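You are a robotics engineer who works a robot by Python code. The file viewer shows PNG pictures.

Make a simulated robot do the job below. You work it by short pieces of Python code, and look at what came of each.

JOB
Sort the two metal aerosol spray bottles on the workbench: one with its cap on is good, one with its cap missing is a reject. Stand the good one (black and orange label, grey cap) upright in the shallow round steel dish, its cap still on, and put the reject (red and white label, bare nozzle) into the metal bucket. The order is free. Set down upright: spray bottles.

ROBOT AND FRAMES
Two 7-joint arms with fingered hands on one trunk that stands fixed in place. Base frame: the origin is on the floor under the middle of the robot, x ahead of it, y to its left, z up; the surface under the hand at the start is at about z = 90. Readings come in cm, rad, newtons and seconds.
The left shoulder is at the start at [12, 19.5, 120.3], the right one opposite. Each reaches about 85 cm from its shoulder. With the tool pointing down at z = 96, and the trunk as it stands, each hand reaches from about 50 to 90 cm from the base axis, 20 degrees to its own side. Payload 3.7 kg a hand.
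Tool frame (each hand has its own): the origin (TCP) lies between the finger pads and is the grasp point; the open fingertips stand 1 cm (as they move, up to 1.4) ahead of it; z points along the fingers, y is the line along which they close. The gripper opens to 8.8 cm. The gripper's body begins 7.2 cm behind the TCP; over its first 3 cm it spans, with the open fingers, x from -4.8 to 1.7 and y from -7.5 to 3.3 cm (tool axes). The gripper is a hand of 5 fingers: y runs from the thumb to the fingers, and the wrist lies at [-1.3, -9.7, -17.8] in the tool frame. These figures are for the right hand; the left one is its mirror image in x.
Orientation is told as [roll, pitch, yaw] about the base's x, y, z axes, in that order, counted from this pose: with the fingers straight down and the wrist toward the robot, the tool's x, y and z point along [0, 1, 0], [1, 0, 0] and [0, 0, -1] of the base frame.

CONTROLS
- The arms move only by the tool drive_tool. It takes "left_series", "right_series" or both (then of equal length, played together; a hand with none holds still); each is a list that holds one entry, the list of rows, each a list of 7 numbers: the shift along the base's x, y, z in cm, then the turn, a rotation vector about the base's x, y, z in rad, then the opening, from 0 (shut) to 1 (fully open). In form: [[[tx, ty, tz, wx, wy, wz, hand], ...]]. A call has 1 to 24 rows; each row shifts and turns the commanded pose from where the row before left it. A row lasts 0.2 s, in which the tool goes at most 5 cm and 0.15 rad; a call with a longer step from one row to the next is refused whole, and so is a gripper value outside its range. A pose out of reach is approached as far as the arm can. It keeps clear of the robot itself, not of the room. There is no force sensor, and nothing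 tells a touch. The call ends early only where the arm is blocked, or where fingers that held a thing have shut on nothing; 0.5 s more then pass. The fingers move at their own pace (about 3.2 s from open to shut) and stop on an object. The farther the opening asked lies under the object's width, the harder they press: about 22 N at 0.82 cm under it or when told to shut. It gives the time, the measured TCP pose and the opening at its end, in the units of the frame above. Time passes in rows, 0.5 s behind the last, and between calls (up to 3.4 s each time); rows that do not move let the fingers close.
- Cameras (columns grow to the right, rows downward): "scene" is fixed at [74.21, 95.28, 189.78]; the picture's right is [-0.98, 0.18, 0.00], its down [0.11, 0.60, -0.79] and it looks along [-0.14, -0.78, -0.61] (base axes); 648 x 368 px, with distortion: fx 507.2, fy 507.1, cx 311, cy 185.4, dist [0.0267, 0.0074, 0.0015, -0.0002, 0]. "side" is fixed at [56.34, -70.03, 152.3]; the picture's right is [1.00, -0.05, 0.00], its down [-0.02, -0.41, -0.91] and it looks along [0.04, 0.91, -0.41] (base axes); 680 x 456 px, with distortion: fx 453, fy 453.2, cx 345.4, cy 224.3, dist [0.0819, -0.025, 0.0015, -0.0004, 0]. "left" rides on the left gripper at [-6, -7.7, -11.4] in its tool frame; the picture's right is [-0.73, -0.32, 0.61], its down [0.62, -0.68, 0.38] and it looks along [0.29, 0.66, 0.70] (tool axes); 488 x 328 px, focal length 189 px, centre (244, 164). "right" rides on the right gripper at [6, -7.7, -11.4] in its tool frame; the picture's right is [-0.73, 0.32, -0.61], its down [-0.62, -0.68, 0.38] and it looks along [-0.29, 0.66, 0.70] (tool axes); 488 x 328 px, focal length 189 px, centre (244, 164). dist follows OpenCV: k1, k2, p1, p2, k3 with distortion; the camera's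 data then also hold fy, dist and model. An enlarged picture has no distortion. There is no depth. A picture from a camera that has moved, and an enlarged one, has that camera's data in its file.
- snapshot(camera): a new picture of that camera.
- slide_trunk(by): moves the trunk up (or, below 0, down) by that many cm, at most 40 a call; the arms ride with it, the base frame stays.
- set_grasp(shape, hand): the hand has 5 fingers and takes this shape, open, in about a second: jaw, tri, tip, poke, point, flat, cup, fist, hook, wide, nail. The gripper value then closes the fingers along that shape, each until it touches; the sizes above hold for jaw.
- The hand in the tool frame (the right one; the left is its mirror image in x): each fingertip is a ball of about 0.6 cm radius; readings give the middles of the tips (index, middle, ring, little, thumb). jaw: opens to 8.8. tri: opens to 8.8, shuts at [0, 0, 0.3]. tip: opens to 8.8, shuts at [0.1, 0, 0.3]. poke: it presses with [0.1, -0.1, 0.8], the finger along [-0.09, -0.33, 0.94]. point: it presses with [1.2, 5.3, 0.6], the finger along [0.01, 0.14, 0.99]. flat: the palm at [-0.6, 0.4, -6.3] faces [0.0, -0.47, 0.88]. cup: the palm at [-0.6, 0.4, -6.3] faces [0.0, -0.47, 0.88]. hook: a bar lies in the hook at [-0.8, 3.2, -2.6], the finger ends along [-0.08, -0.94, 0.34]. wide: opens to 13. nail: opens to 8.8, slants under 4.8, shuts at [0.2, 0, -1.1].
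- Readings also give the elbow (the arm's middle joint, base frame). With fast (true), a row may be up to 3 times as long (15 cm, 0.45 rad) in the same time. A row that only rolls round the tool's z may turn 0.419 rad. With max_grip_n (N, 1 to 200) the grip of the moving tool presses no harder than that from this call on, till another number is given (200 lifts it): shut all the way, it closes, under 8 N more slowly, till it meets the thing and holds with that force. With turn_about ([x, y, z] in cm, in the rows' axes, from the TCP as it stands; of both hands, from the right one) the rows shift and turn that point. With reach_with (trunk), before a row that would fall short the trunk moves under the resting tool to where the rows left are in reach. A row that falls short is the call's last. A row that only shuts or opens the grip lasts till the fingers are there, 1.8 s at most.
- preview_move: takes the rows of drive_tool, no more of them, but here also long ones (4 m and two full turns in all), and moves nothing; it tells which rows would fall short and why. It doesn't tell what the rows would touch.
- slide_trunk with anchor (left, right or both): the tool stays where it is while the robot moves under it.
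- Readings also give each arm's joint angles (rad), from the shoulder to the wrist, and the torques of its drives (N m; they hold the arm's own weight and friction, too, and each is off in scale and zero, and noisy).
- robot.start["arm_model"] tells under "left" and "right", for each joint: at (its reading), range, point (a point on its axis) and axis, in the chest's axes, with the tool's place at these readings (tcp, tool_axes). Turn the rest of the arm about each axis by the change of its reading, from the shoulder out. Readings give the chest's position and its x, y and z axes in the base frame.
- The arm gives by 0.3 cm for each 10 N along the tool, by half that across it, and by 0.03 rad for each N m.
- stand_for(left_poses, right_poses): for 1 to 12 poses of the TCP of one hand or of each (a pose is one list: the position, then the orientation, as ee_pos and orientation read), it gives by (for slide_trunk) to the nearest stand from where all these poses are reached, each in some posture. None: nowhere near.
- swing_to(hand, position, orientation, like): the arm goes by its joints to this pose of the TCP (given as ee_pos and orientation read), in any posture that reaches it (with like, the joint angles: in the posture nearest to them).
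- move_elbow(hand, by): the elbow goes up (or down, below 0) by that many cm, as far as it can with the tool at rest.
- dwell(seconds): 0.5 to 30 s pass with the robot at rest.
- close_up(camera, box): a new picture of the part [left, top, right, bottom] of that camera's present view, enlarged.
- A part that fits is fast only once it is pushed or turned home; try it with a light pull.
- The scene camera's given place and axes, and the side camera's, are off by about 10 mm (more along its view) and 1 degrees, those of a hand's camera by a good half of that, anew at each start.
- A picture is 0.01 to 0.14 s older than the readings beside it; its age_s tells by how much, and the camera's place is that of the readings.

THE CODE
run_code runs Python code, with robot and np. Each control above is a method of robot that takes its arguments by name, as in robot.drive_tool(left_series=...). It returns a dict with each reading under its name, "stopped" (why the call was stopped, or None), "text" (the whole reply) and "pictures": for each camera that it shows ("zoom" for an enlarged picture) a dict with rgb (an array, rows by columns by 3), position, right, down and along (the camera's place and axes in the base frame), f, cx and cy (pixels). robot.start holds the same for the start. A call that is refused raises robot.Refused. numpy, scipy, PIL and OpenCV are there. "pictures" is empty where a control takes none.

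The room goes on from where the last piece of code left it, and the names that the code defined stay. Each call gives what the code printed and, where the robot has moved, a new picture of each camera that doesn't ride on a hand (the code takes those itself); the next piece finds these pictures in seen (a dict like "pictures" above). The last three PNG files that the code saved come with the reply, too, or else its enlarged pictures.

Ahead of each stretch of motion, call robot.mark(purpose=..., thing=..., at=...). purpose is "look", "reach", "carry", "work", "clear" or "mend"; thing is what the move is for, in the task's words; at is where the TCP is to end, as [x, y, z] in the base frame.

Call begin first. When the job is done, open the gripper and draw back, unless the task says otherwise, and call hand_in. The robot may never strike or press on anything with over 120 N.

Request:
begin()

```text
The code runs in /workdir/runs/start0.
time_s: 0.0
left_ee_pos: [50.22, 27.52, 140.29]
left_orientation: [0.001, 0.0, 0.001]
left_finger_gap: 8.76
left_shape: jaw
left_fingertips: [[-0.55, 4.87, 0.25], [0.91, 4.98, 0.33], [2.27, 4.98, 0.03], [3.57, 4.78, -1.66], [0.02, -4.92, 0.12]]
left_joint angles: [2.395, 0.922, -1.084, 1.628, 1.557, -2.011, 0.696]
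left_joint torques: [10.42, -5.09, 3.94, -2.07, -0.31, 0.32, 0.02]
left_elbow: [29.88, 44.56, 133.7]
right_ee_pos: [54.2, -20.21, 135.75]
right_orientation: [0.0, 0.001, 0.0]
right_finger_gap: 8.78
right_shape: jaw
right_fingertips: [[0.4, 4.97, 0.14], [-0.85, 4.99, 0.34], [-2.38, 5.07, 0.05], [-3.64, 4.82, -1.59], [-0.01, -5.05, 0.13]]
right_joint angles: [2.169, 0.757, -0.951, 1.709, -1.735, 2.009, -2.292]
right_joint torques: [14.1, -3.05, 4.97, -1.06, -0.23, 0.0, -0.01]
right_elbow: [35.67, -40.47, 130.92]
trunk travel left (down, up): [-22.3, 19.3]
chest position: [10.19, -0.05, 120.78]
chest axes: [[0.9716, 0.0, -0.2365], [0.0, 1.0, 0.0], [0.2365, 0.0, 0.9716]]
at 0 s; pictures: scene, side
```

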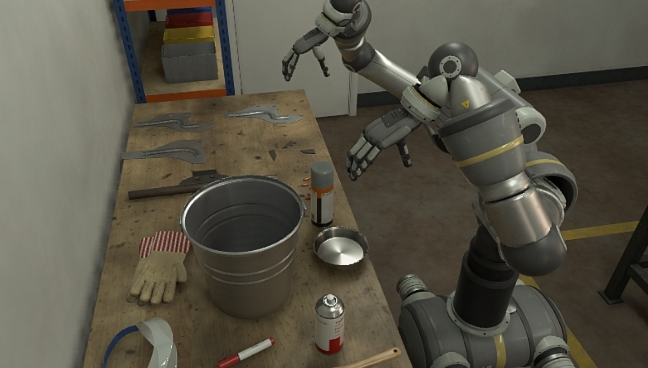

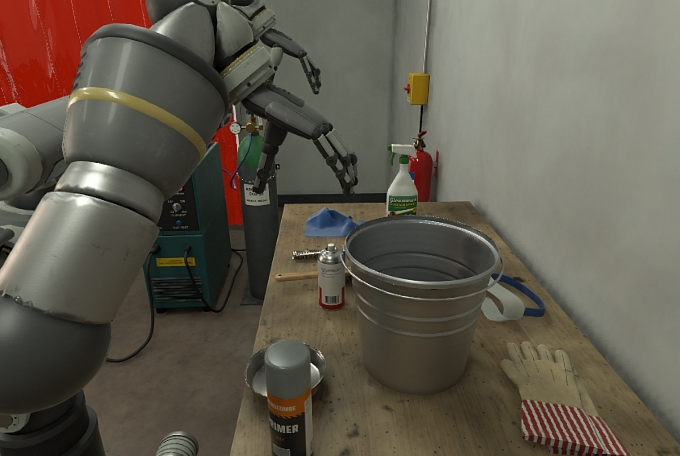

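```python
import json
print(robot.start.keys())
print(robot.start["arm_model"])
for k,p in robot.start["pictures"].items():
    print(k,{a:b for a,b in p.items() if a!='rgb'})
z1=robot.close_up(camera="scene",box=[270,150,390,280])
z2=robot.close_up(camera="scene",box=[280,278,380,368])
z3=robot.close_up(camera="side",box=[225,326,355,456])
print(z1['text'])
print({a:b for a,b in z1['pictures']['zoom'].items() if a!='rgb'}, z1['pictures']['zoom']['rgb'].shape)
```

```text
dict_keys(['stopped', 'text', 'time_s', 'left_ee_pos', 'left_orientation', 'left_finger_gap', 'left_shape', 'left_fingertips', 'left_joint angles', 'left_joint torques', 'left_elbow', 'right_ee_pos', 'right_orientation', 'right_finger_gap', 'right_shape', 'right_fingertips', 'right_joint angles', 'right_joint torques', 'right_elbow', 'trunk travel left (down, up)', 'chest position', 'chest axes', 'pictures', 'arm_model'])
{'left': {'at': [2.39372, 0.92188, -1.08385, 1.62874, 1.55736, -2.0101, 0.69569], 'range': [[-1.15192, 2.96706], [-0.40143, 2.56563], [-2.56563, 2.56563], [0.03491, 2.51327], [-2.86234, 2.86234], [-2.00713, 2.00713], [-3.00197, 3.00197]], 'point': [[2.0, 12.5, 0.0], [2.0, 19.5, 0.0], [6.1, 27.45, 4.42], [16.08, 44.41, 17.25], [18.44, 41.01, 26.66], [20.77, 28.91, 43.52], [25.02, 28.91, 40.04]], 'axis': [[0.0, -1.0, 0.0], [-0.7332, 0.0, 0.6801], [-0.411, -0.7967, -0.4431], [0.9015, -0.2828, -0.3277], [-0.1117, 0.5794, -0.8074], [-0.4061, -0.7682, -0.495], [-0.7734, 0.0003, 0.6339]], 'slides': [False, False, False, False, False, False, False], 'tcp': [34.38, 27.64, 28.53], 'tool_axes': [[-0.0003, 1.0, -0.0008], [0.9717, 0.0005, 0.2361], [0.2361, -0.0007, -0.9717]]}, 'right': {'at': [2.16927, 0.75677, -0.95068, 1.70815, -1.73486, 2.00905, -2.29162], 'range': [[-1.15192, 2.96706], [-0.40143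, 2.56563], [-2.56563, 2.56563], [0.03491, 2.51327], [-2.86234, 2.86234], [-2.00713, 2.00713], [-3.00197, 3.00197]], 'point': [[2.0, -12.5, 0.0], [2.0, -19.5, 0.0], [8.0, -26.35, 4.09], [22.39, -40.57, 16.02], [24.73, -35.68, 24.75], [25.79, -21.48, 40.03], [30.05, -21.48, 36.54]], 'axis': [[0.0, -1.0, 0.0], [0.5634, 0.0, -0.8262], [0.6007, -0.6865, 0.4096], [-0.7881, -0.4225, 0.4476], [0.0507, 0.6801, 0.7313], [-0.4765, 0.6601, -0.5808], [0.7732, 0.0002, -0.6341]], 'slides': [False, False, False, False, False, False, False], 'tcp': [39.4, -20.21, 25.03], 'tool_axes': [[-0.0001, 1.0, 0.0001], [0.9718, 0.0001, 0.2359], [0.2359, 0.0001, -0.9718]]}}
scene {'position': array([ 74.21,  95.28, 189.78]), 'right': array([-0.9837,  0.18  ,  0.    ]), 'down': array([ 0.1103,  0.603 , -0.7901]), 'along': array([-0.1422, -0.7772, -0.613 ]), 'f': 507.2, 'cx': 311.0, 'cy': 185.4, 'fy': 507.1, 'dist': array([ 0.0267,  0.0074,  0.0015, -0.0002,  0.    ]), 'model': 'radial', 'age_s': 0.054}
right {'position': array([ 46.58, -14.26, 146.97]), 'right': array([ 0.3225, -0.7272,  0.6059]), 'down': array([-0.6825, -0.6222, -0.3834]), 'along': array([ 0.6559, -0.2899, -0.697 ]), 'f': 189.2, 'cx': 244.0, 'cy': 164.0, 'age_s': 0.025}
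left {'position': array([ 42.5 ,  21.69, 151.68]), 'right': array([-0.3223, -0.7257, -0.6079]), 'down': array([-0.6816,  0.6235, -0.3829]), 'along': array([ 0.6569,  0.291 , -0.6956]), 'f': 189.2, 'cx': 244.0, 'cy': 164.0, 'age_s': 0.053}
side {'position': array([ 56.34, -70.03, 152.3 ]), 'right': array([ 0.9989, -0.047 ,  0.    ]), 'down': array([-0.0191, -0.406 , -0.9137]), 'along': array([ 0.043 ,  0.9127, -0.4064]), 'f': 453.0, 'cx': 345.4, 'cy': 224.3, 'fy': 453.2, 'dist': array([ 0.0819, -0.025 ,  0.0015, -0.0004,  0.    ]), 'model': 'radial', 'age_s': 0.101}
2.87 times; it has an f, cx and cy of its own
{'position': array([ 74.21,  95.28, 189.78]), 'right': array([-0.9837,  0.18  ,  0.    ]), 'down': array([ 0.1103,  0.603 , -0.7901]), 'along': array([-0.1422, -0.7772, -0.613 ]), 'f': 1453.6, 'cx': 269.4, 'cy': 101.4, 'age_s': 0.054} (372, 648, 3)
at 0 s; pictures: 002_zoom.png, 003_zoom.png, 004_zoom.png
```

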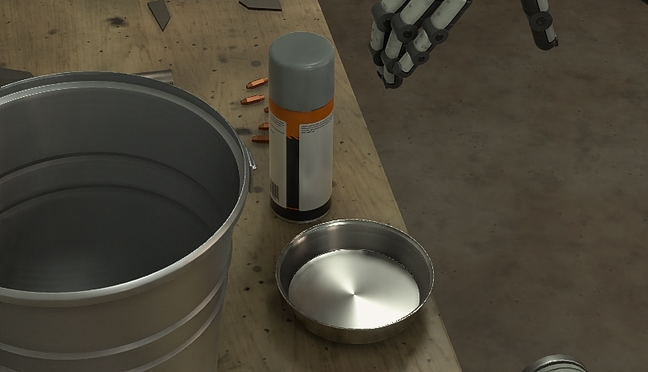

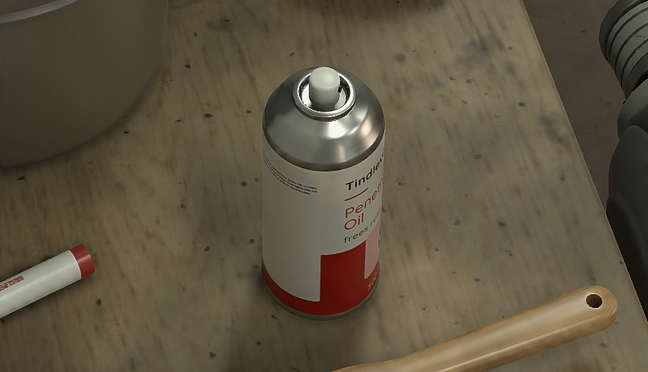

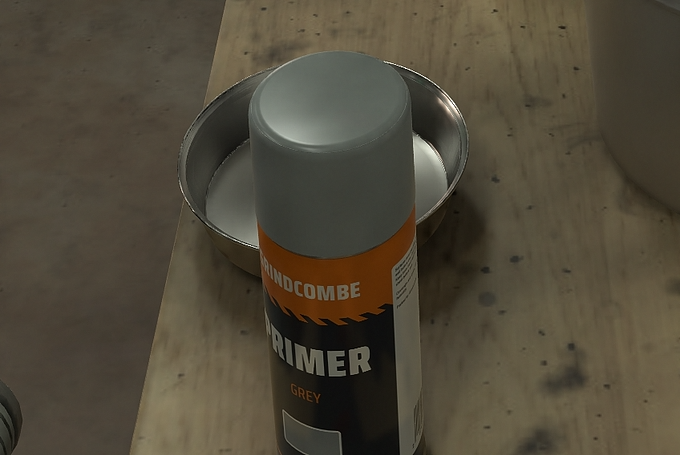

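```python
from PIL import Image
import cv2
Z={'s_good':z1['pictures']['zoom'],'s_rej':z2['pictures']['zoom'],'d_good':z3['pictures']['zoom']}
z4=robot.close_up(camera="side",box=[290,235,380,320]); Z['d_rej']=z4['pictures']['zoom']
P0=robot.start['pictures']
def save(p,name,s=1):
    im=Image.fromarray(p['rgb'] if isinstance(p,dict) else p)
    if s!=1: im=im.resize((int(im.width*s),int(im.height*s)),Image.LANCZOS)
    im.save(name)
save(Z['d_rej'],'a.png');save(P0['left'],'l.png',2);save(P0['right'],'r.png',2)
```

```text
at 0 s; pictures: a.png, l.png, r.png
```

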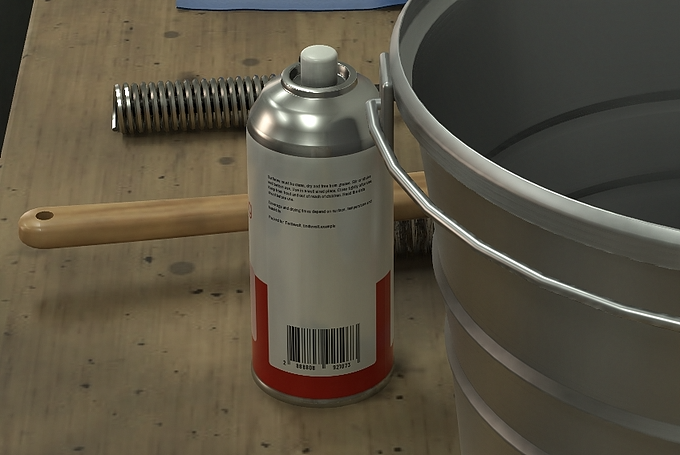

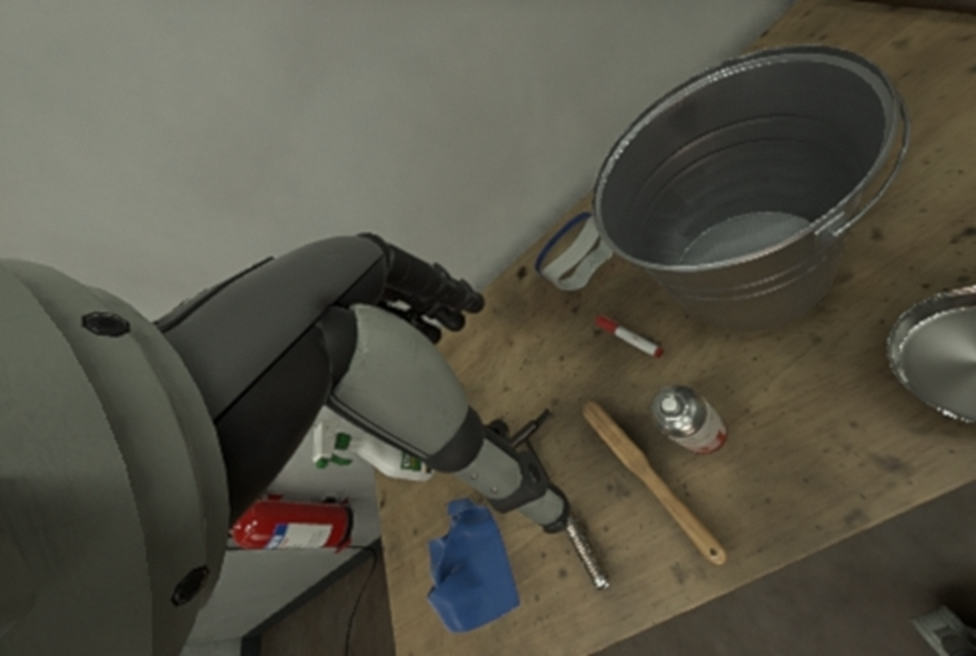

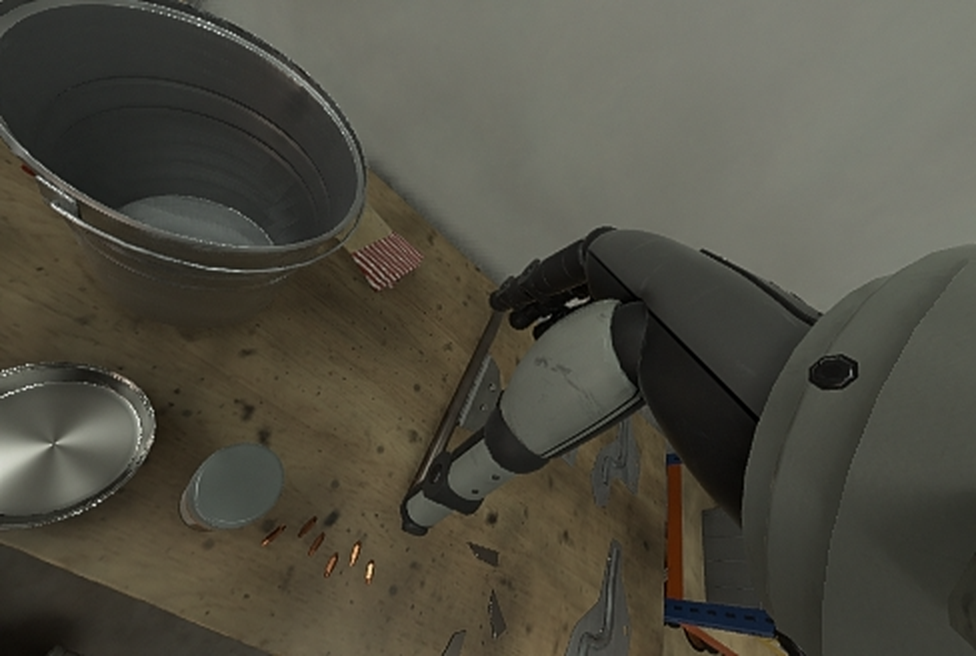

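```python
def ray(p,u,v):
    fx=p['f'];fy=p.get('fy',fx)
    if 'dist' in p:
        K=np.array([[fx,0,p['cx']],[0,fy,p['cy']],[0,0,1.]])
        x,y=cv2.undistortPoints(np.array([[[u,v]]],float),K,np.array(p['dist']))[0,0]
    else: x,y=(u-p['cx'])/fx,(v-p['cy'])/fy
    d=x*np.array(p['right'])+y*np.array(p['down'])+np.array(p['along'])
    return np.array(p['position'],float),d/np.linalg.norm(d)
def proj(p,X):
    X=np.atleast_2d(X)-p['position']
    x=X@p['right']/(X@p['along']);y=X@p['down']/(X@p['along'])
    if 'dist' in p:
        k1,k2,p1,p2,k3=p['dist'];r2=x*x+y*y;rad=1+k1*r2+k2*r2*r2+k3*r2**3
        x,y=x*rad+2*p1*x*y+p2*(r2+2*x*x),y*rad+p1*(r2+2*y*y)+2*p2*x*y
    return np.c_[p['f']*x+p['cx'],p.get('fy',p['f'])*y+p['cy']]
def tri(obs):
    A=np.zeros((3,3));b=np.zeros(3);R=[ray(*o) for o in obs]
    for o,d in R:
        M=np.eye(3)-np.outer(d,d);A+=M;b+=M@o
    X=np.linalg.solve(A,b)
    return X.round(2),[round(float(np.linalg.norm(np.cross(X-o,d))),2) for o,d in R]
def onz(p,u,v,z):
    o,d=ray(p,u,v);return (o+d*(z-o[2])/d[2]).round(2)
print('good top',tri([(Z['s_good'],301.5,49),(Z['d_good'],331,98),(P0['right'],119.5,243)]))
print('good top',tri([(Z['s_good'],301.5,49),(Z['d_good'],331,98)]))
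print('rej top',tri([(Z['s_rej'],323,77),(Z['d_rej'],319,53),(P0['left'],335,202)]))
print('rej top',tri([(Z['s_rej'],323,77),(Z['d_rej'],319,53)]))
print('dish',tri([(Z['s_good'],354,294),(P0['right'],28,222)]))
print('rej base',tri([(Z['s_rej'],320,280),(Z['d_rej'],323,374)]))
a=robot.close_up(camera="right",box=[0,160,160,280]); Z['r_good']=a['pictures']['zoom']
a=robot.close_up(camera="left",box=[285,145,405,245]); Z['l_rej']=a['pictures']['zoom']
a=robot.close_up(camera="scene",box=[165,165,325,325]); Z['s_buck']=a['pictures']['zoom']
```

```text
good top (array([ 50.86, -16.34, 107.94]), [0.27, 0.44, 0.66])
good top (array([ 50.53, -16.21, 107.82]), [0.13, 0.13])
rej top (array([ 57.82,  25.22, 104.54]), [0.74, 0.36, 0.98])
rej top (array([ 57.46,  25.86, 104.37]), [0.03, 0.03])
dish (array([48.99, -0.78, 89.56]), [0.61, 0.61])
rej base (array([57.38, 26.24, 87.39]), [0.09, 0.09])
at 0 s; pictures: 006_zoom.png, 007_zoom.png, 008_zoom.png
```

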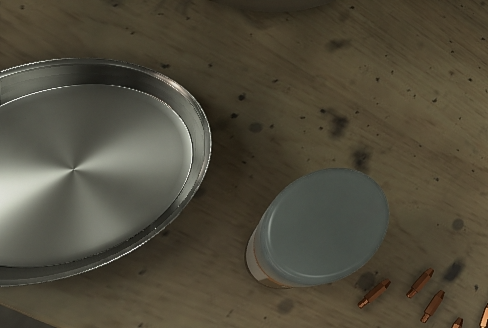

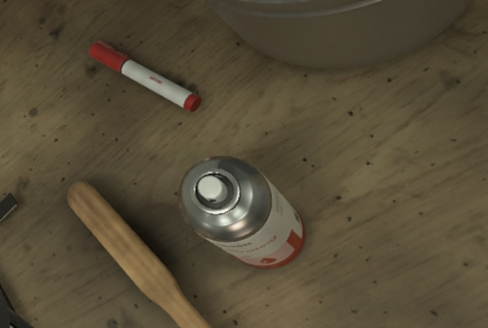

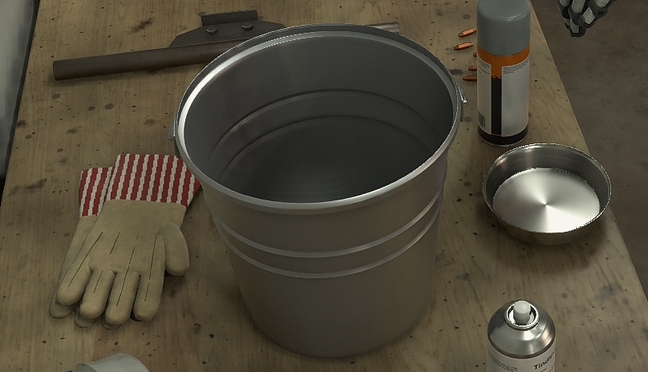

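```python
a=robot.close_up(camera="side",box=[330,205,520,405]); Z['d_buck']=a['pictures']['zoom']
a=robot.close_up(camera="side",box=[235,60,375,210]); Z['d_hand']=a['pictures']['zoom']
a=robot.close_up(camera="scene",box=[270,30,430,190]); Z['s_hand']=a['pictures']['zoom']
from scipy.spatial.transform import Rotation as Ro
R0=np.array([[0,1,0],[1,0,0],[0,0,-1.]]).T
def Rof(o): return Ro.from_euler('xyz',o).as_matrix()@R0
def oof(R): return Ro.from_matrix(R@R0.T).as_euler('xyz')
def tips(st,h): return np.array(st[h+'_ee_pos'])+np.array(st[h+'_fingertips'])@Rof(st[h+'_orientation']).T
def draw(p,pts,name,s=1,r=2):
    im=p['rgb'].copy()
    if s!=1: im=cv2.resize(im,None,fx=s,fy=s,interpolation=cv2.INTER_CUBIC)
    for q in proj(p,pts):
        if np.all(np.abs(q)<5000): cv2.circle(im,(int(round((q[0]+.5)*s-.5)),int(round((q[1]+.5)*s-.5))),r,(0,255,0),-1)
    Image.fromarray(im).save(name)
T=np.r_[tips(robot.start,'left'),tips(robot.start,'right')]
save(Z['d_buck'],'a.png');draw(Z['d_hand'],T,'b.png',1.5);draw(Z['s_hand'],T,'c.png',1.5)
```

```text
at 0 s; pictures: a.png, b.png, c.png
```

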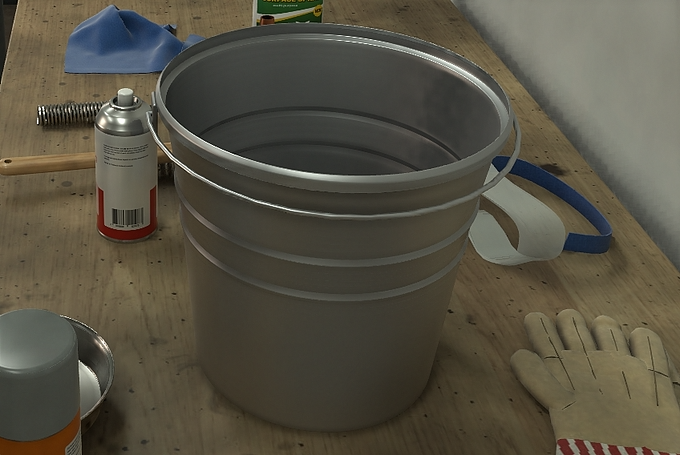

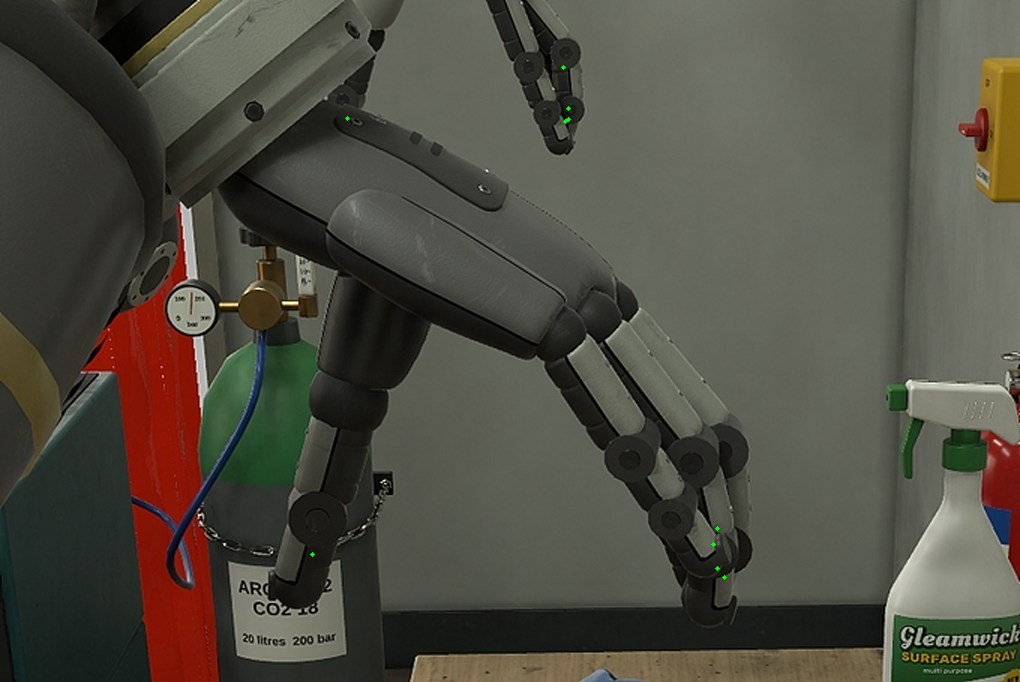

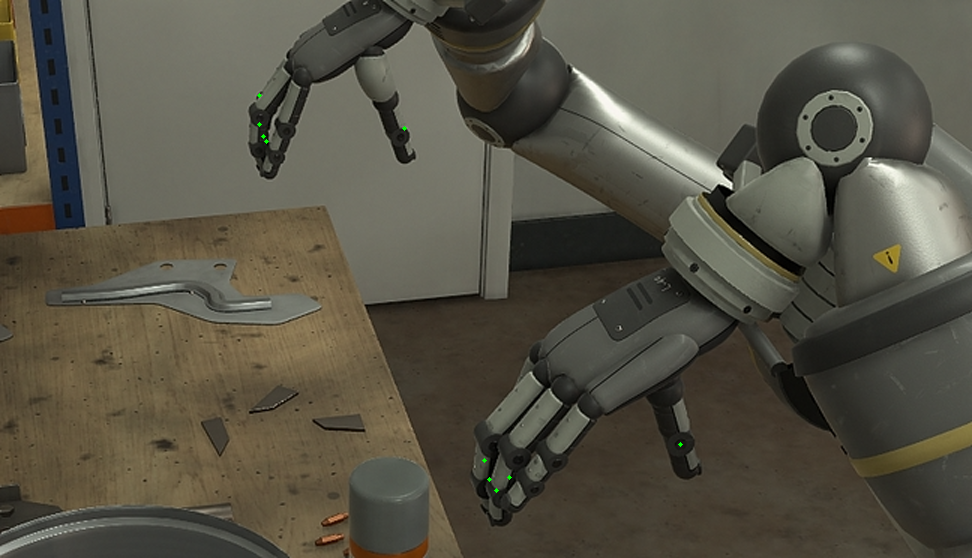

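```python
a=robot.close_up(camera="right",box=[0,100,280,320]); Z['r_tab']=a['pictures']['zoom']
a=robot.close_up(camera="left",box=[240,100,488,300]); Z['l_tab']=a['pictures']['zoom']
a=robot.close_up(camera="scene",box=[130,130,420,368]); Z['s_tab']=a['pictures']['zoom']
a=robot.close_up(camera="side",box=[235,240,560,456]); Z['d_tab']=a['pictures']['zoom']
def ortho(p,z,x0=38,x1=98,y0=-45,y1=55,s=8):
    xs=np.arange(x1,x0,-1/s);ys=np.arange(y1,y0,-1/s)
    Y,X=np.meshgrid(ys,xs)
    Pw=np.c_[X.ravel(),Y.ravel(),np.full(X.size,z)]
    q=proj(p,Pw).astype(np.float32).reshape(X.shape+(2,))
    return cv2.remap(p['rgb'],q[...,0],q[...,1],cv2.INTER_CUBIC)
O={k:ortho(Z[k+'_tab'],z) for k,z in zip('sdlr',[88,88,90,90])}
Image.fromarray(np.clip(np.r_[np.c_['1',O['s'],O['d']],np.c_['1',O['l'],O['r']]].astype(float)*1.6,0,255).astype(np.uint8)).save('a.png')
```

```text
at 0 s; pictures: a.png
```

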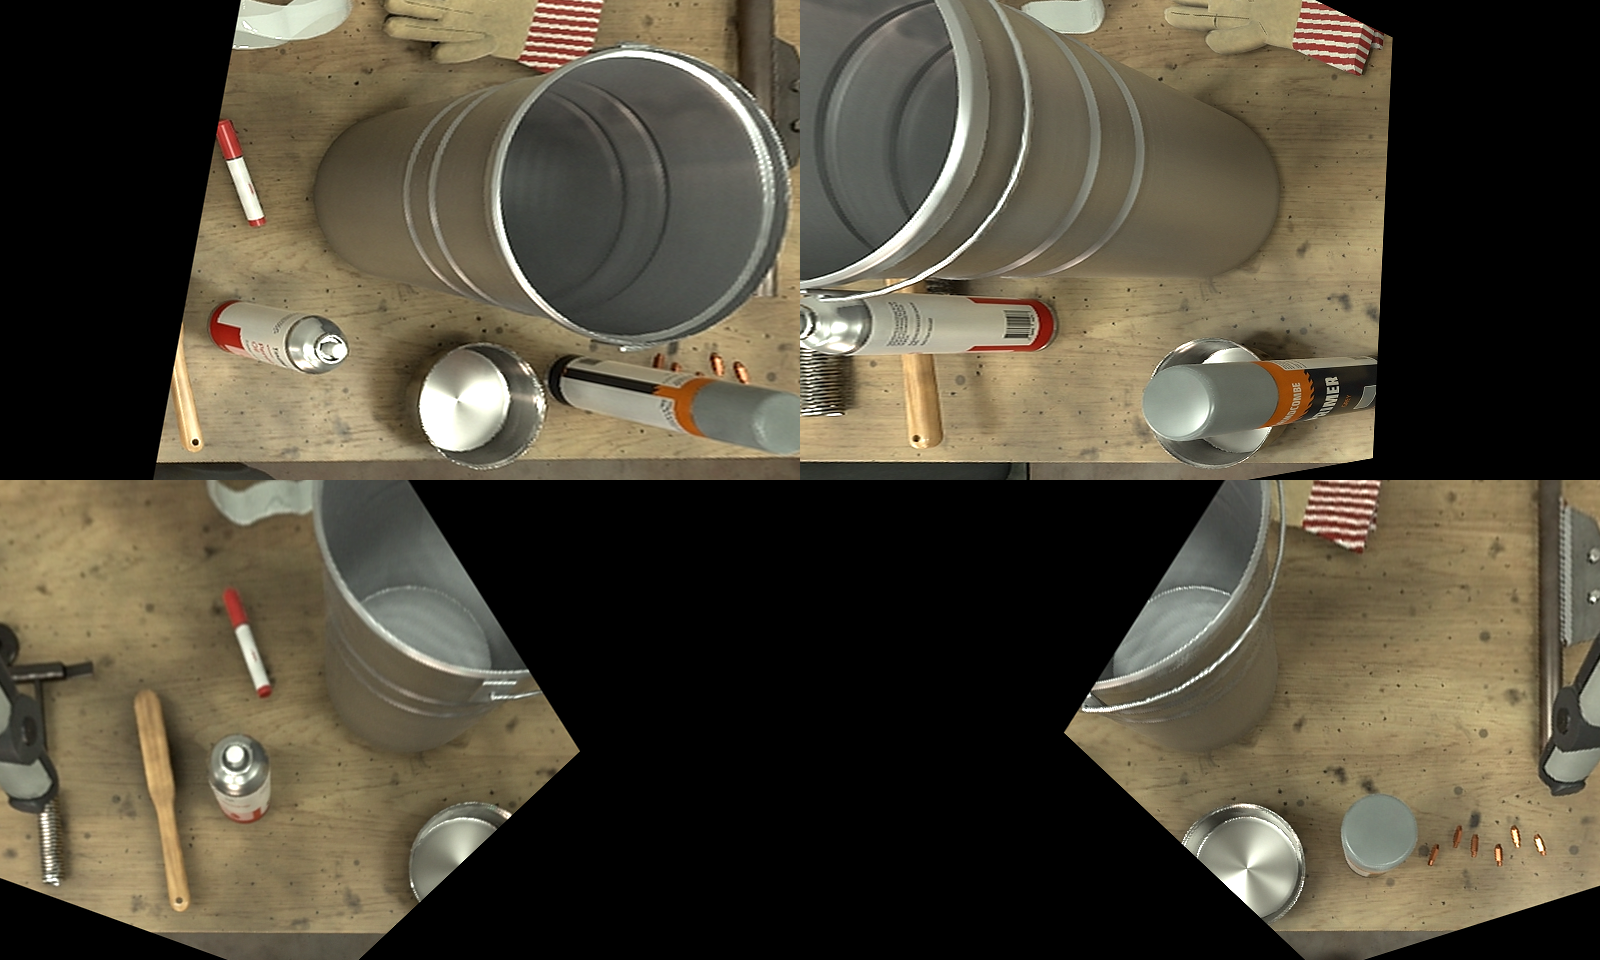

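```python
from scipy.optimize import least_squares
zz=dict(zip('sdlr',[88,88,90,90]))
def hp(im):
    g=np.log(cv2.cvtColor(im,cv2.COLOR_RGB2GRAY).astype(np.float32)+5)
    return cv2.GaussianBlur(g,(0,0),1.3)-cv2.GaussianBlur(g,(0,0),7)
def wood(im):
    h=cv2.cvtColor(cv2.GaussianBlur(im,(0,0),3),cv2.COLOR_RGB2HSV)
    return (h[...,0]>13)&(h[...,0]<26)&(h[...,1]>65)&(h[...,1]<125)&(h[...,2]>50)
H={k:hp(O[k]) for k in O};W={k:wood(O[k]) for k in O}
def o2w(c,r,z): return np.array([98-r/8,55-c/8,z])
M=[];w=18;sr=22
for a_,b_ in ['sd','sl','sr','dl','dr','lr']:
    n=0
    for r in range(w+sr,480-w-sr,14):
        for c in range(w+sr,800-w-sr,14):
            if W[a_][r-w-3:r+w+4,c-w-3:c+w+4].mean()<.97: continue
            res=cv2.matchTemplate(H[b_][r-w-sr:r+w+sr+1,c-w-sr:c+w+sr+1],H[a_][r-w:r+w+1,c-w:c+w+1],cv2.TM_CCOEFF_NORMED)
            _,mx,_,(j,i)=cv2.minMaxLoc(res)
            if mx<.75 or min(i,j)==0 or max(i,j)==2*sr: continue
            r2,c2=r+i-sr,c+j-sr
            if W[b_][r2-w:r2+w+1,c2-w:c2+w+1].mean()<.97: continue
            di=.5*(res[i-1,j]-res[i+1,j])/(res[i-1,j]-2*mx+res[i+1,j]);dj=.5*(res[i,j-1]-res[i,j+1])/(res[i,j-1]-2*mx+res[i,j+1])
            M.append((a_,proj(Z[a_+'_tab'],o2w(c,r,zz[a_]))[0],b_,proj(Z[b_+'_tab'],o2w(c2+dj,r2+di,zz[b_]))[0]));n+=1
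    print(a_,b_,n)
def corr(p,x):
    q=dict(p);R=Ro.from_rotvec(x[3:6]).as_matrix()
    q['position']=np.array(p['position'])+x[:3]
    for k in('right','down','along'):q[k]=R@p[k]
    return q
idx={k:i for i,k in enumerate('sdlr')}
def C(name,x): return corr(Z[name],x[6*idx[name[0]]:6*idx[name[0]]+6])
nomR=np.array([[0.5,4.9,0.2],[-0.9,5,0.3],[-2.3,5,0],[-3.6,4.8,-1.6],[0,-5,0.1]]);nomL=nomR*[-1,1,1]
TL=np.array(robot.start['left_ee_pos'])+nomL@R0.T;TR=np.array(robot.start['right_ee_pos'])+nomR@R0.T
known=[('d_hand',TR[4],(298,583)),('d_hand',TR[1],(709,600)),('d_hand',TL[1],(559,142)),('s_hand',TR[4],(404,154)),('s_hand',TR[1],(268,170)),('s_hand',TL[4],(686,466)),('s_hand',TL[1],(498,513))]
free=[[('s_good',301.5,49),('d_good',331,98),('r_good',326,224)],[('s_rej',323,77),('d_rej',319,53),('l_rej',209,187)],[('s_good',354,294),('r_good',74,170)]]
def onz_(p,u,v,z):
    o,d=ray(p,u,v);return (o+d*(z-o[2])/d[2])
def resid(x):
    r=[]
    for k in 'sdlr':
        s=1 if k in 'sd' else .55
        v=x[6*idx[k]:6*idx[k]+6];r+=list(v[:3]/(.8*s))+list(v[3:]/(.012*s))
    cam={n:C(n,x) for n in Z}
    for a_,pa,b_,pb in M:
        r+=list((onz_(cam[a_+'_tab'],*pa,x[24])-onz_(cam[b_+'_tab'],*pb,x[24]))[:2]/.15)
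    for n,X,uv in known: r+=list((proj(cam[n],X)[0]-np.array(uv)/1.5)/2)
    for i,f in enumerate(free):
        for n,u,v in f: r+=list((proj(cam[n],x[25+3*i:28+3*i])[0]-[u,v])/2.5)
    return np.array(r)
x0=np.r_[np.zeros(24),90,51,-16,109,58,25,106,49,-1,90]
sol=least_squares(resid,x0,loss='soft_l1');xb=sol.x
np.set_printoptions(suppress=True,precision=3,linewidth=150)
print(xb[:24].reshape(4,6),xb[24],xb[25:].reshape(-1,3));rr=resid(xb);print(np.median(abs(rr)),rr[-30:])
print(np.sqrt(np.diag(np.linalg.inv(sol.jac.T@sol.jac)))[24:])
```

```text
s d 39
s l 85
s r 17
d l 103
d r 105
l r 29
[[ 0.081 -0.629 -0.331 -0.017 -0.005 -0.005]
 [ 0.083  1.204 -0.082  0.009 -0.003 -0.003]
 [-0.555 -0.146  0.257  0.01  -0.005  0.002]
 [-0.418 -0.543  0.792 -0.002  0.004 -0.006]] 90.68226869597287 [[ 50.95  -16.892 110.131]
 [ 57.911  24.947 106.435]
 [ 48.852  -1.878  91.767]]
0.1382380699647771 [-0.295  0.692 -0.066 -0.295  0.045 -0.473  0.311  0.603 -1.201 -1.566  1.205  1.209 -0.886 -2.019 -0.144  0.147 -0.567  0.035  0.222 -0.58  -0.117
  0.239 -0.268 -0.108  0.111 -0.373 -0.116 -0.003 -0.042  0.045]
[0.244 0.109 0.239 0.202 0.127 0.274 0.196 0.148 0.259 0.386]
at 0 s; pictures: none, as the robot has not moved
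```

```python
for k,n in zip('sdlr',['scene','side','left','right']): Z[k+'_0']=P0[n]
cam={n:C(n,xb) for n in Z}
def fitc(obs,x0):
    def f(x):
        return [np.hypot(*(onz_(cam[n],u,v,x[2])[:2]-x[:2]))-x[3] for n,pts in obs for u,v in pts]
    s=least_squares(f,x0);return s.x,np.abs(s.fun).max()
def circ(c,n=60):
    t=np.linspace(0,2*np.pi,n,endpoint=False);return np.c_[c[0]+c[3]*np.cos(t),c[1]+c[3]*np.sin(t),np.full(n,c[2])]
dr=fitc([('s_good',[(276,273),(434,275),(352,219),(356,330)]),('d_good',[(178,168),(468,140),(225,92),(430,80),(215,226),(440,202)]),('r_good',[(212,140),(75,58),(20,285),(150,238),(170,79)])],[49,-2,94,7]);print('dish rim',dr)
df=fitc([('s_good',[(289,291),(420,295),(354,249)]),('r_good',[(192,158),(90,85),(20,267),(140,230),(0,106)]),('d_good',[(206,200),(447,175),(230,153)])],[49,-2,91,6]);print('dish floor',df)
br=fitc([('s_buck',[(175,128),(461,105),(322,24),(310,208)]),('d_buck',[(155,97),(514,115),(320,23),(355,182)]),('l_0',[(297,103),(405,22),(452,60),(335,135)]),('r_0',[(183,90),(120,127)])],[72,4,116,14]);print('bucket rim',br)
bf=fitc([('l_0',[(380,105.5),(352,118),(402,110)]),('r_0',[(90,97.5),(62,103),(120,108),(135,120)])],[72,4,91,10]);print('bucket floor',bf)
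print('good base front',onz(cam['s_good'],301,222,90.6),'rej base',onz(cam['s_rej'],320,321,90.6),onz(cam['d_rej'],323,407,90.6),onz(cam['l_rej'],285,264,90.6))
G=[50.95,-16.9];J=[57.9,24.95]
pts=np.r_[circ(dr[0]),circ(df[0]),circ(br[0],100),circ(G+[90.6,2.85],30),circ(G+[109.7,2.85],30),circ(G+[105,2.85],30),circ(J+[90.6,3.2],30),circ(J+[102.6,3.2],30)]
def drw(p,pts,s=1.3,r=1):
    im=cv2.resize(p['rgb'],None,fx=s,fy=s,interpolation=cv2.INTER_CUBIC)
    for q in proj(p,pts):
        if np.all(np.abs(q)<5000): cv2.circle(im,(int(round((q[0]+.5)*s-.5)),int(round((q[1]+.5)*s-.5))),r,(0,255,0),-1)
    return im
def mosaic(ims,name,nc=2):
    h=max(i.shape[0] for i in ims);w=max(i.shape[1] for i in ims);nr=-(-len(ims)//nc)
    o=np.zeros((h*nr,w*nc,3),np.uint8)
    for k,i in enumerate(ims): o[k//nc*h:k//nc*h+i.shape[0],k%nc*w:k%nc*w+i.shape[1]]=i
    Image.fromarray(o).save(name)
mosaic([drw(cam[n],pts,1.15) for n in['s_good','d_good','r_good','s_buck']],'a.png')
mosaic([drw(cam[n],pts,1.15) for n in['s_rej','d_rej','l_rej','d_buck']],'b.png')
```

```text
dish rim (array([48.922, -1.773, 94.763,  7.384]), np.float64(0.17440298765431095))
dish floor (array([48.888, -1.809, 91.865,  6.241]), np.float64(0.12090270846053919))
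bucket rim (array([ 73.65 ,   4.727, 116.054,  13.856]), np.float64(0.3860960268909164))
bucket floor (array([73.381,  4.631, 91.85 ,  9.721]), np.float64(0.4031158441769289))
good base front [ 51.43 -14.19  90.6 ] rej base [58.54 28.15 90.6 ] [57.89 21.81 90.6 ] [54.79 25.17 90.6 ]
at 0 s; pictures: a.png, b.png
```

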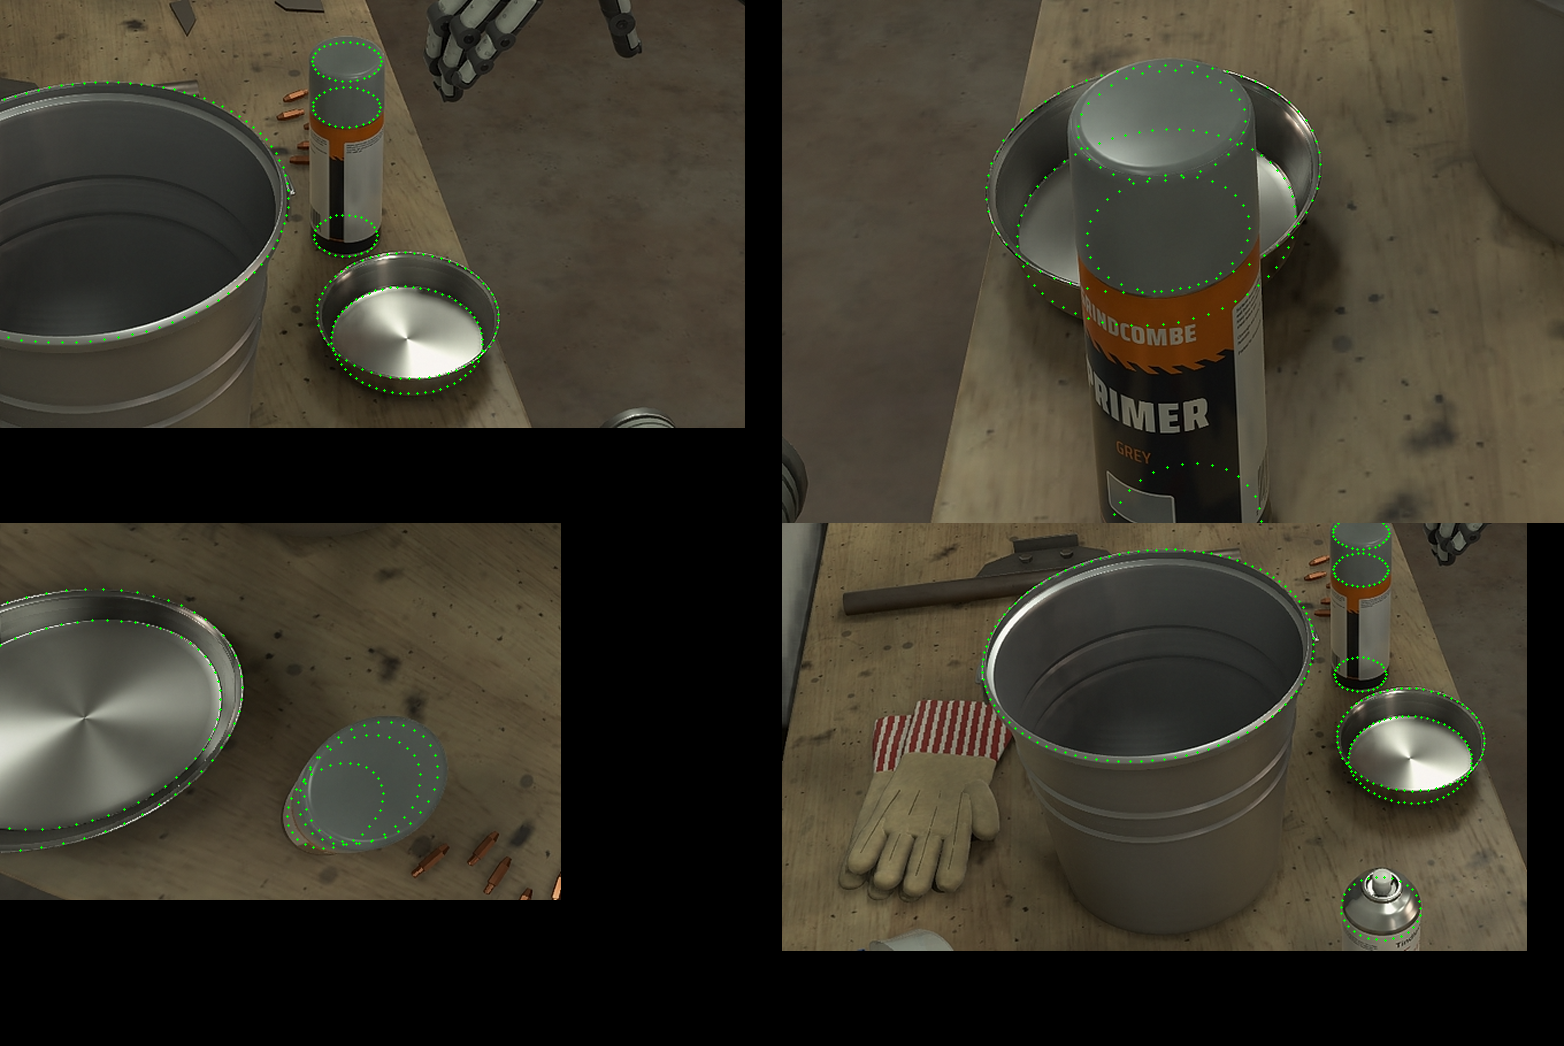

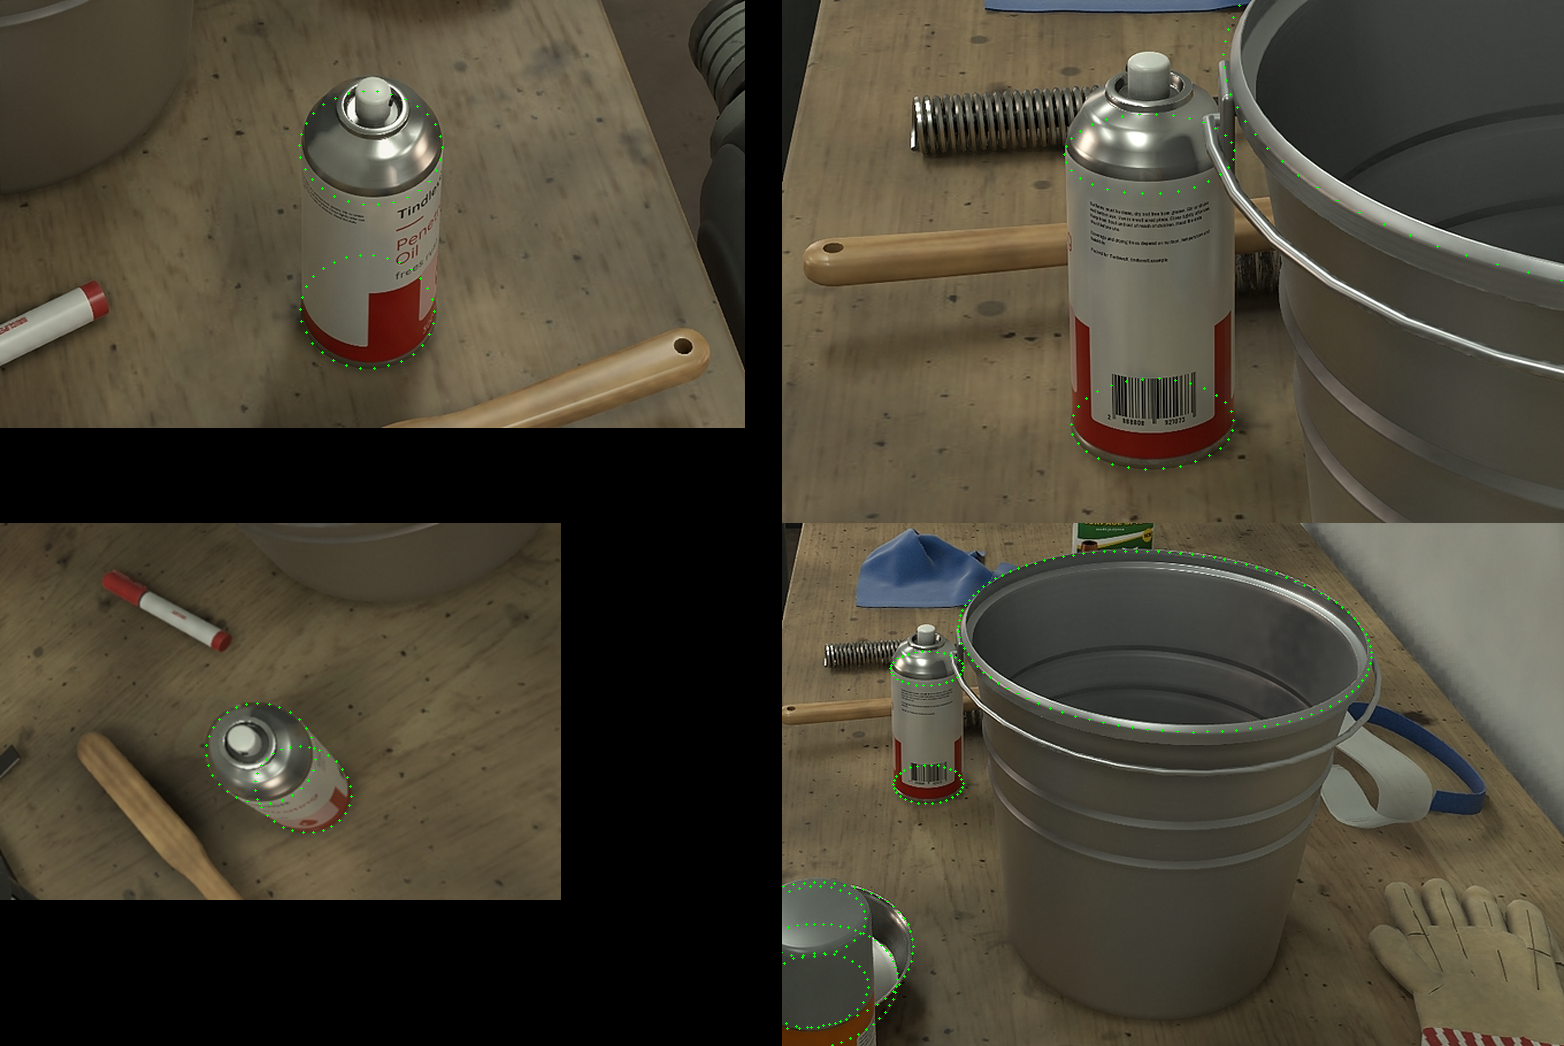

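```python
AM=robot.start['arm_model']
def fk(h,q,cp,ca):
    m=AM[h];R=np.eye(3);t=np.zeros(3);pts=[];axs=[]
    for i in range(7):
        p=np.array(m['point'][i]);a=np.array(m['axis'][i]);a=a/np.linalg.norm(a)
        pts.append(R@p+t);axs.append(R@a)
        Ri=Ro.from_rotvec(a*(q[i]-m['at'][i])).as_matrix()
        t=t+R@(p-Ri@p);R=R@Ri
    A=np.array(ca).T;cp=np.array(cp)
    return cp+A@(R@np.array(m['tcp'])+t),A@R@np.array(m['tool_axes']).T,cp+np.array(pts)@A.T
st=robot.start
print(fk('left',st['left_joint angles'],st['chest position'],st['chest axes']))
def ik(h,p,R,q0,cp,ca,ez=None):
    rg=np.array(AM[h]['range']);q0=np.clip(q0,rg[:,0]+1e-3,rg[:,1]-1e-3)
    def f(q):
        a,b,c=fk(h,q,cp,ca)
        return np.r_[a-p,30*Ro.from_matrix(b@R.T).as_rotvec(),.05*(q-q0),[] if ez is None else [.05*(c[3,2]-ez)]]
    s=least_squares(f,q0,bounds=(rg[:,0],rg[:,1]));return s.x,np.linalg.norm(s.fun[:6]),fk(h,s.x,cp,ca)[2]
print(robot.stand_for(left_poses=[[57.9,25,102,0,0,-.3],[75,4,103,0,0,-.3],[75,4,131,0,0,-.3]],right_poses=[[51,-17,102,1.571,0,-.52],[49,-2,103,1.571,0,-.52]])['text'])
def rowsto(p0,Ra,p1,Rb,g): return list(np.array(p1)-p0)+list(Ro.from_matrix(Rb@Ra.T).as_rotvec())+[g]
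Rg=Rof([np.pi/2,0,-.52])
r=robot.preview_move(right_series=[[rowsto(np.array(st['right_ee_pos']),R0,[46,-26,103],Rg,1),[5,9,-1,0,0,0,1],[0,0,7,0,0,0,1],[-2,15,0,0,0,0,1],[0,0,-6,0,0,0,1]]]);print(r)
Rj=Rof([0,0,-.3])
r=robot.preview_move(left_series=[[rowsto(np.array(st['left_ee_pos']),R0,[57.9,25,112],Rj,1),[0,0,-10,0,0,0,1],[0,0,29,0,0,0,1],[17,-21,0,0,0,0,1],[0,0,-28,0,0,0,1]]]);print(r)
a=robot.close_up(camera="scene",box=[330,20,600,290]); Z['s_arm']=a['pictures']['zoom']
a=robot.close_up(camera="scene",box=[270,0,440,120]); Z['s_arm2']=a['pictures']['zoom']
cam={n:C(n,xb) for n in Z}
pts=np.r_[fk('left',st['left_joint angles'],st['chest position'],st['chest axes'])[2],fk('right',st['right_joint angles'],st['chest position'],st['chest axes'])[2],TL,TR,[P0['left']['position']],[P0['right']['position']]]
mosaic([drw(cam[n],pts,1.2,3) for n in['s_arm','s_arm2','d_0','d_hand']],'a.png')
```

```text
(array([ 50.317,  27.623, 140.414]), array([[-0.002,  1.   ,  0.   ],
       [ 1.   ,  0.002, -0.001],
       [-0.001,  0.   , -1.   ]]), array([[ 12.133,  12.45 , 120.307],
       [ 12.133,  19.45 , 120.307],
       [ 17.157,  27.401, 123.638],
       [ 29.874,  44.363, 133.758],
       [ 34.386,  40.97 , 142.349],
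       [ 40.628,  28.883, 158.192],
       [ 43.937,  28.886, 153.807]]))
by: None
{'stopped': None, 'text': 'right hand would fall short: row 1, 2, 3, 4, 5 (row 1: joint 3, 5 at its end (1 is at the shoulder); short by 3.2 cm and 0.157 rad; another posture of the arm reaches the last pose; with reach_with the robot looks for a place from which the rows are in reach)\nright fingertips at the last pose, as now bent (base frame): [[53.5, -4.3, 103.5], [53.6, -4.2, 102.1], [53.4, -4.5, 100.7], [52.5, -5.8, 99.4], [44.8, 0.6, 103.0]]', 'right hand would fall short': 'row 1, 2, 3, 4, 5 (row 1: joint 3, 5 at its end (1 is at the shoulder); short by 3.2 cm and 0.157 rad; another posture of the arm reaches the last pose; with reach_with the robot looks for a place from which the rows are in reach)', 'right fingertips at the last pose, as now bent (base frame)': [[53.5, -4.3, 103.5], [53.6, -4.2, 102.1], [53.4, -4.5, 100.7], [52.5, -5.8, 99.4], [44.8, 0.6, 103.0]], 'pictures': {}}
{'stopped': None, 'text': 'every row is in reach\nleft fingertips at the last pose, as now bent (base frame): [[79.5, 2.2, 102.8], [80.0, 3.5, 102.7], [80.4, 4.8, 103.0], [80.6, 6.1, 104.6], [70.2, 5.6, 103.0]]', 'every row is in reach': '', 'left fingertips at the last pose, as now bent (base frame)': [[79.5, 2.2, 102.8], [80.0, 3.5, 102.7], [80.4, 4.8, 103.0], [80.6, 6.1, 104.6], [70.2, 5.6, 103.0]], 'pictures': {}}
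at 0 s; pictures: scene, side, a.png
```

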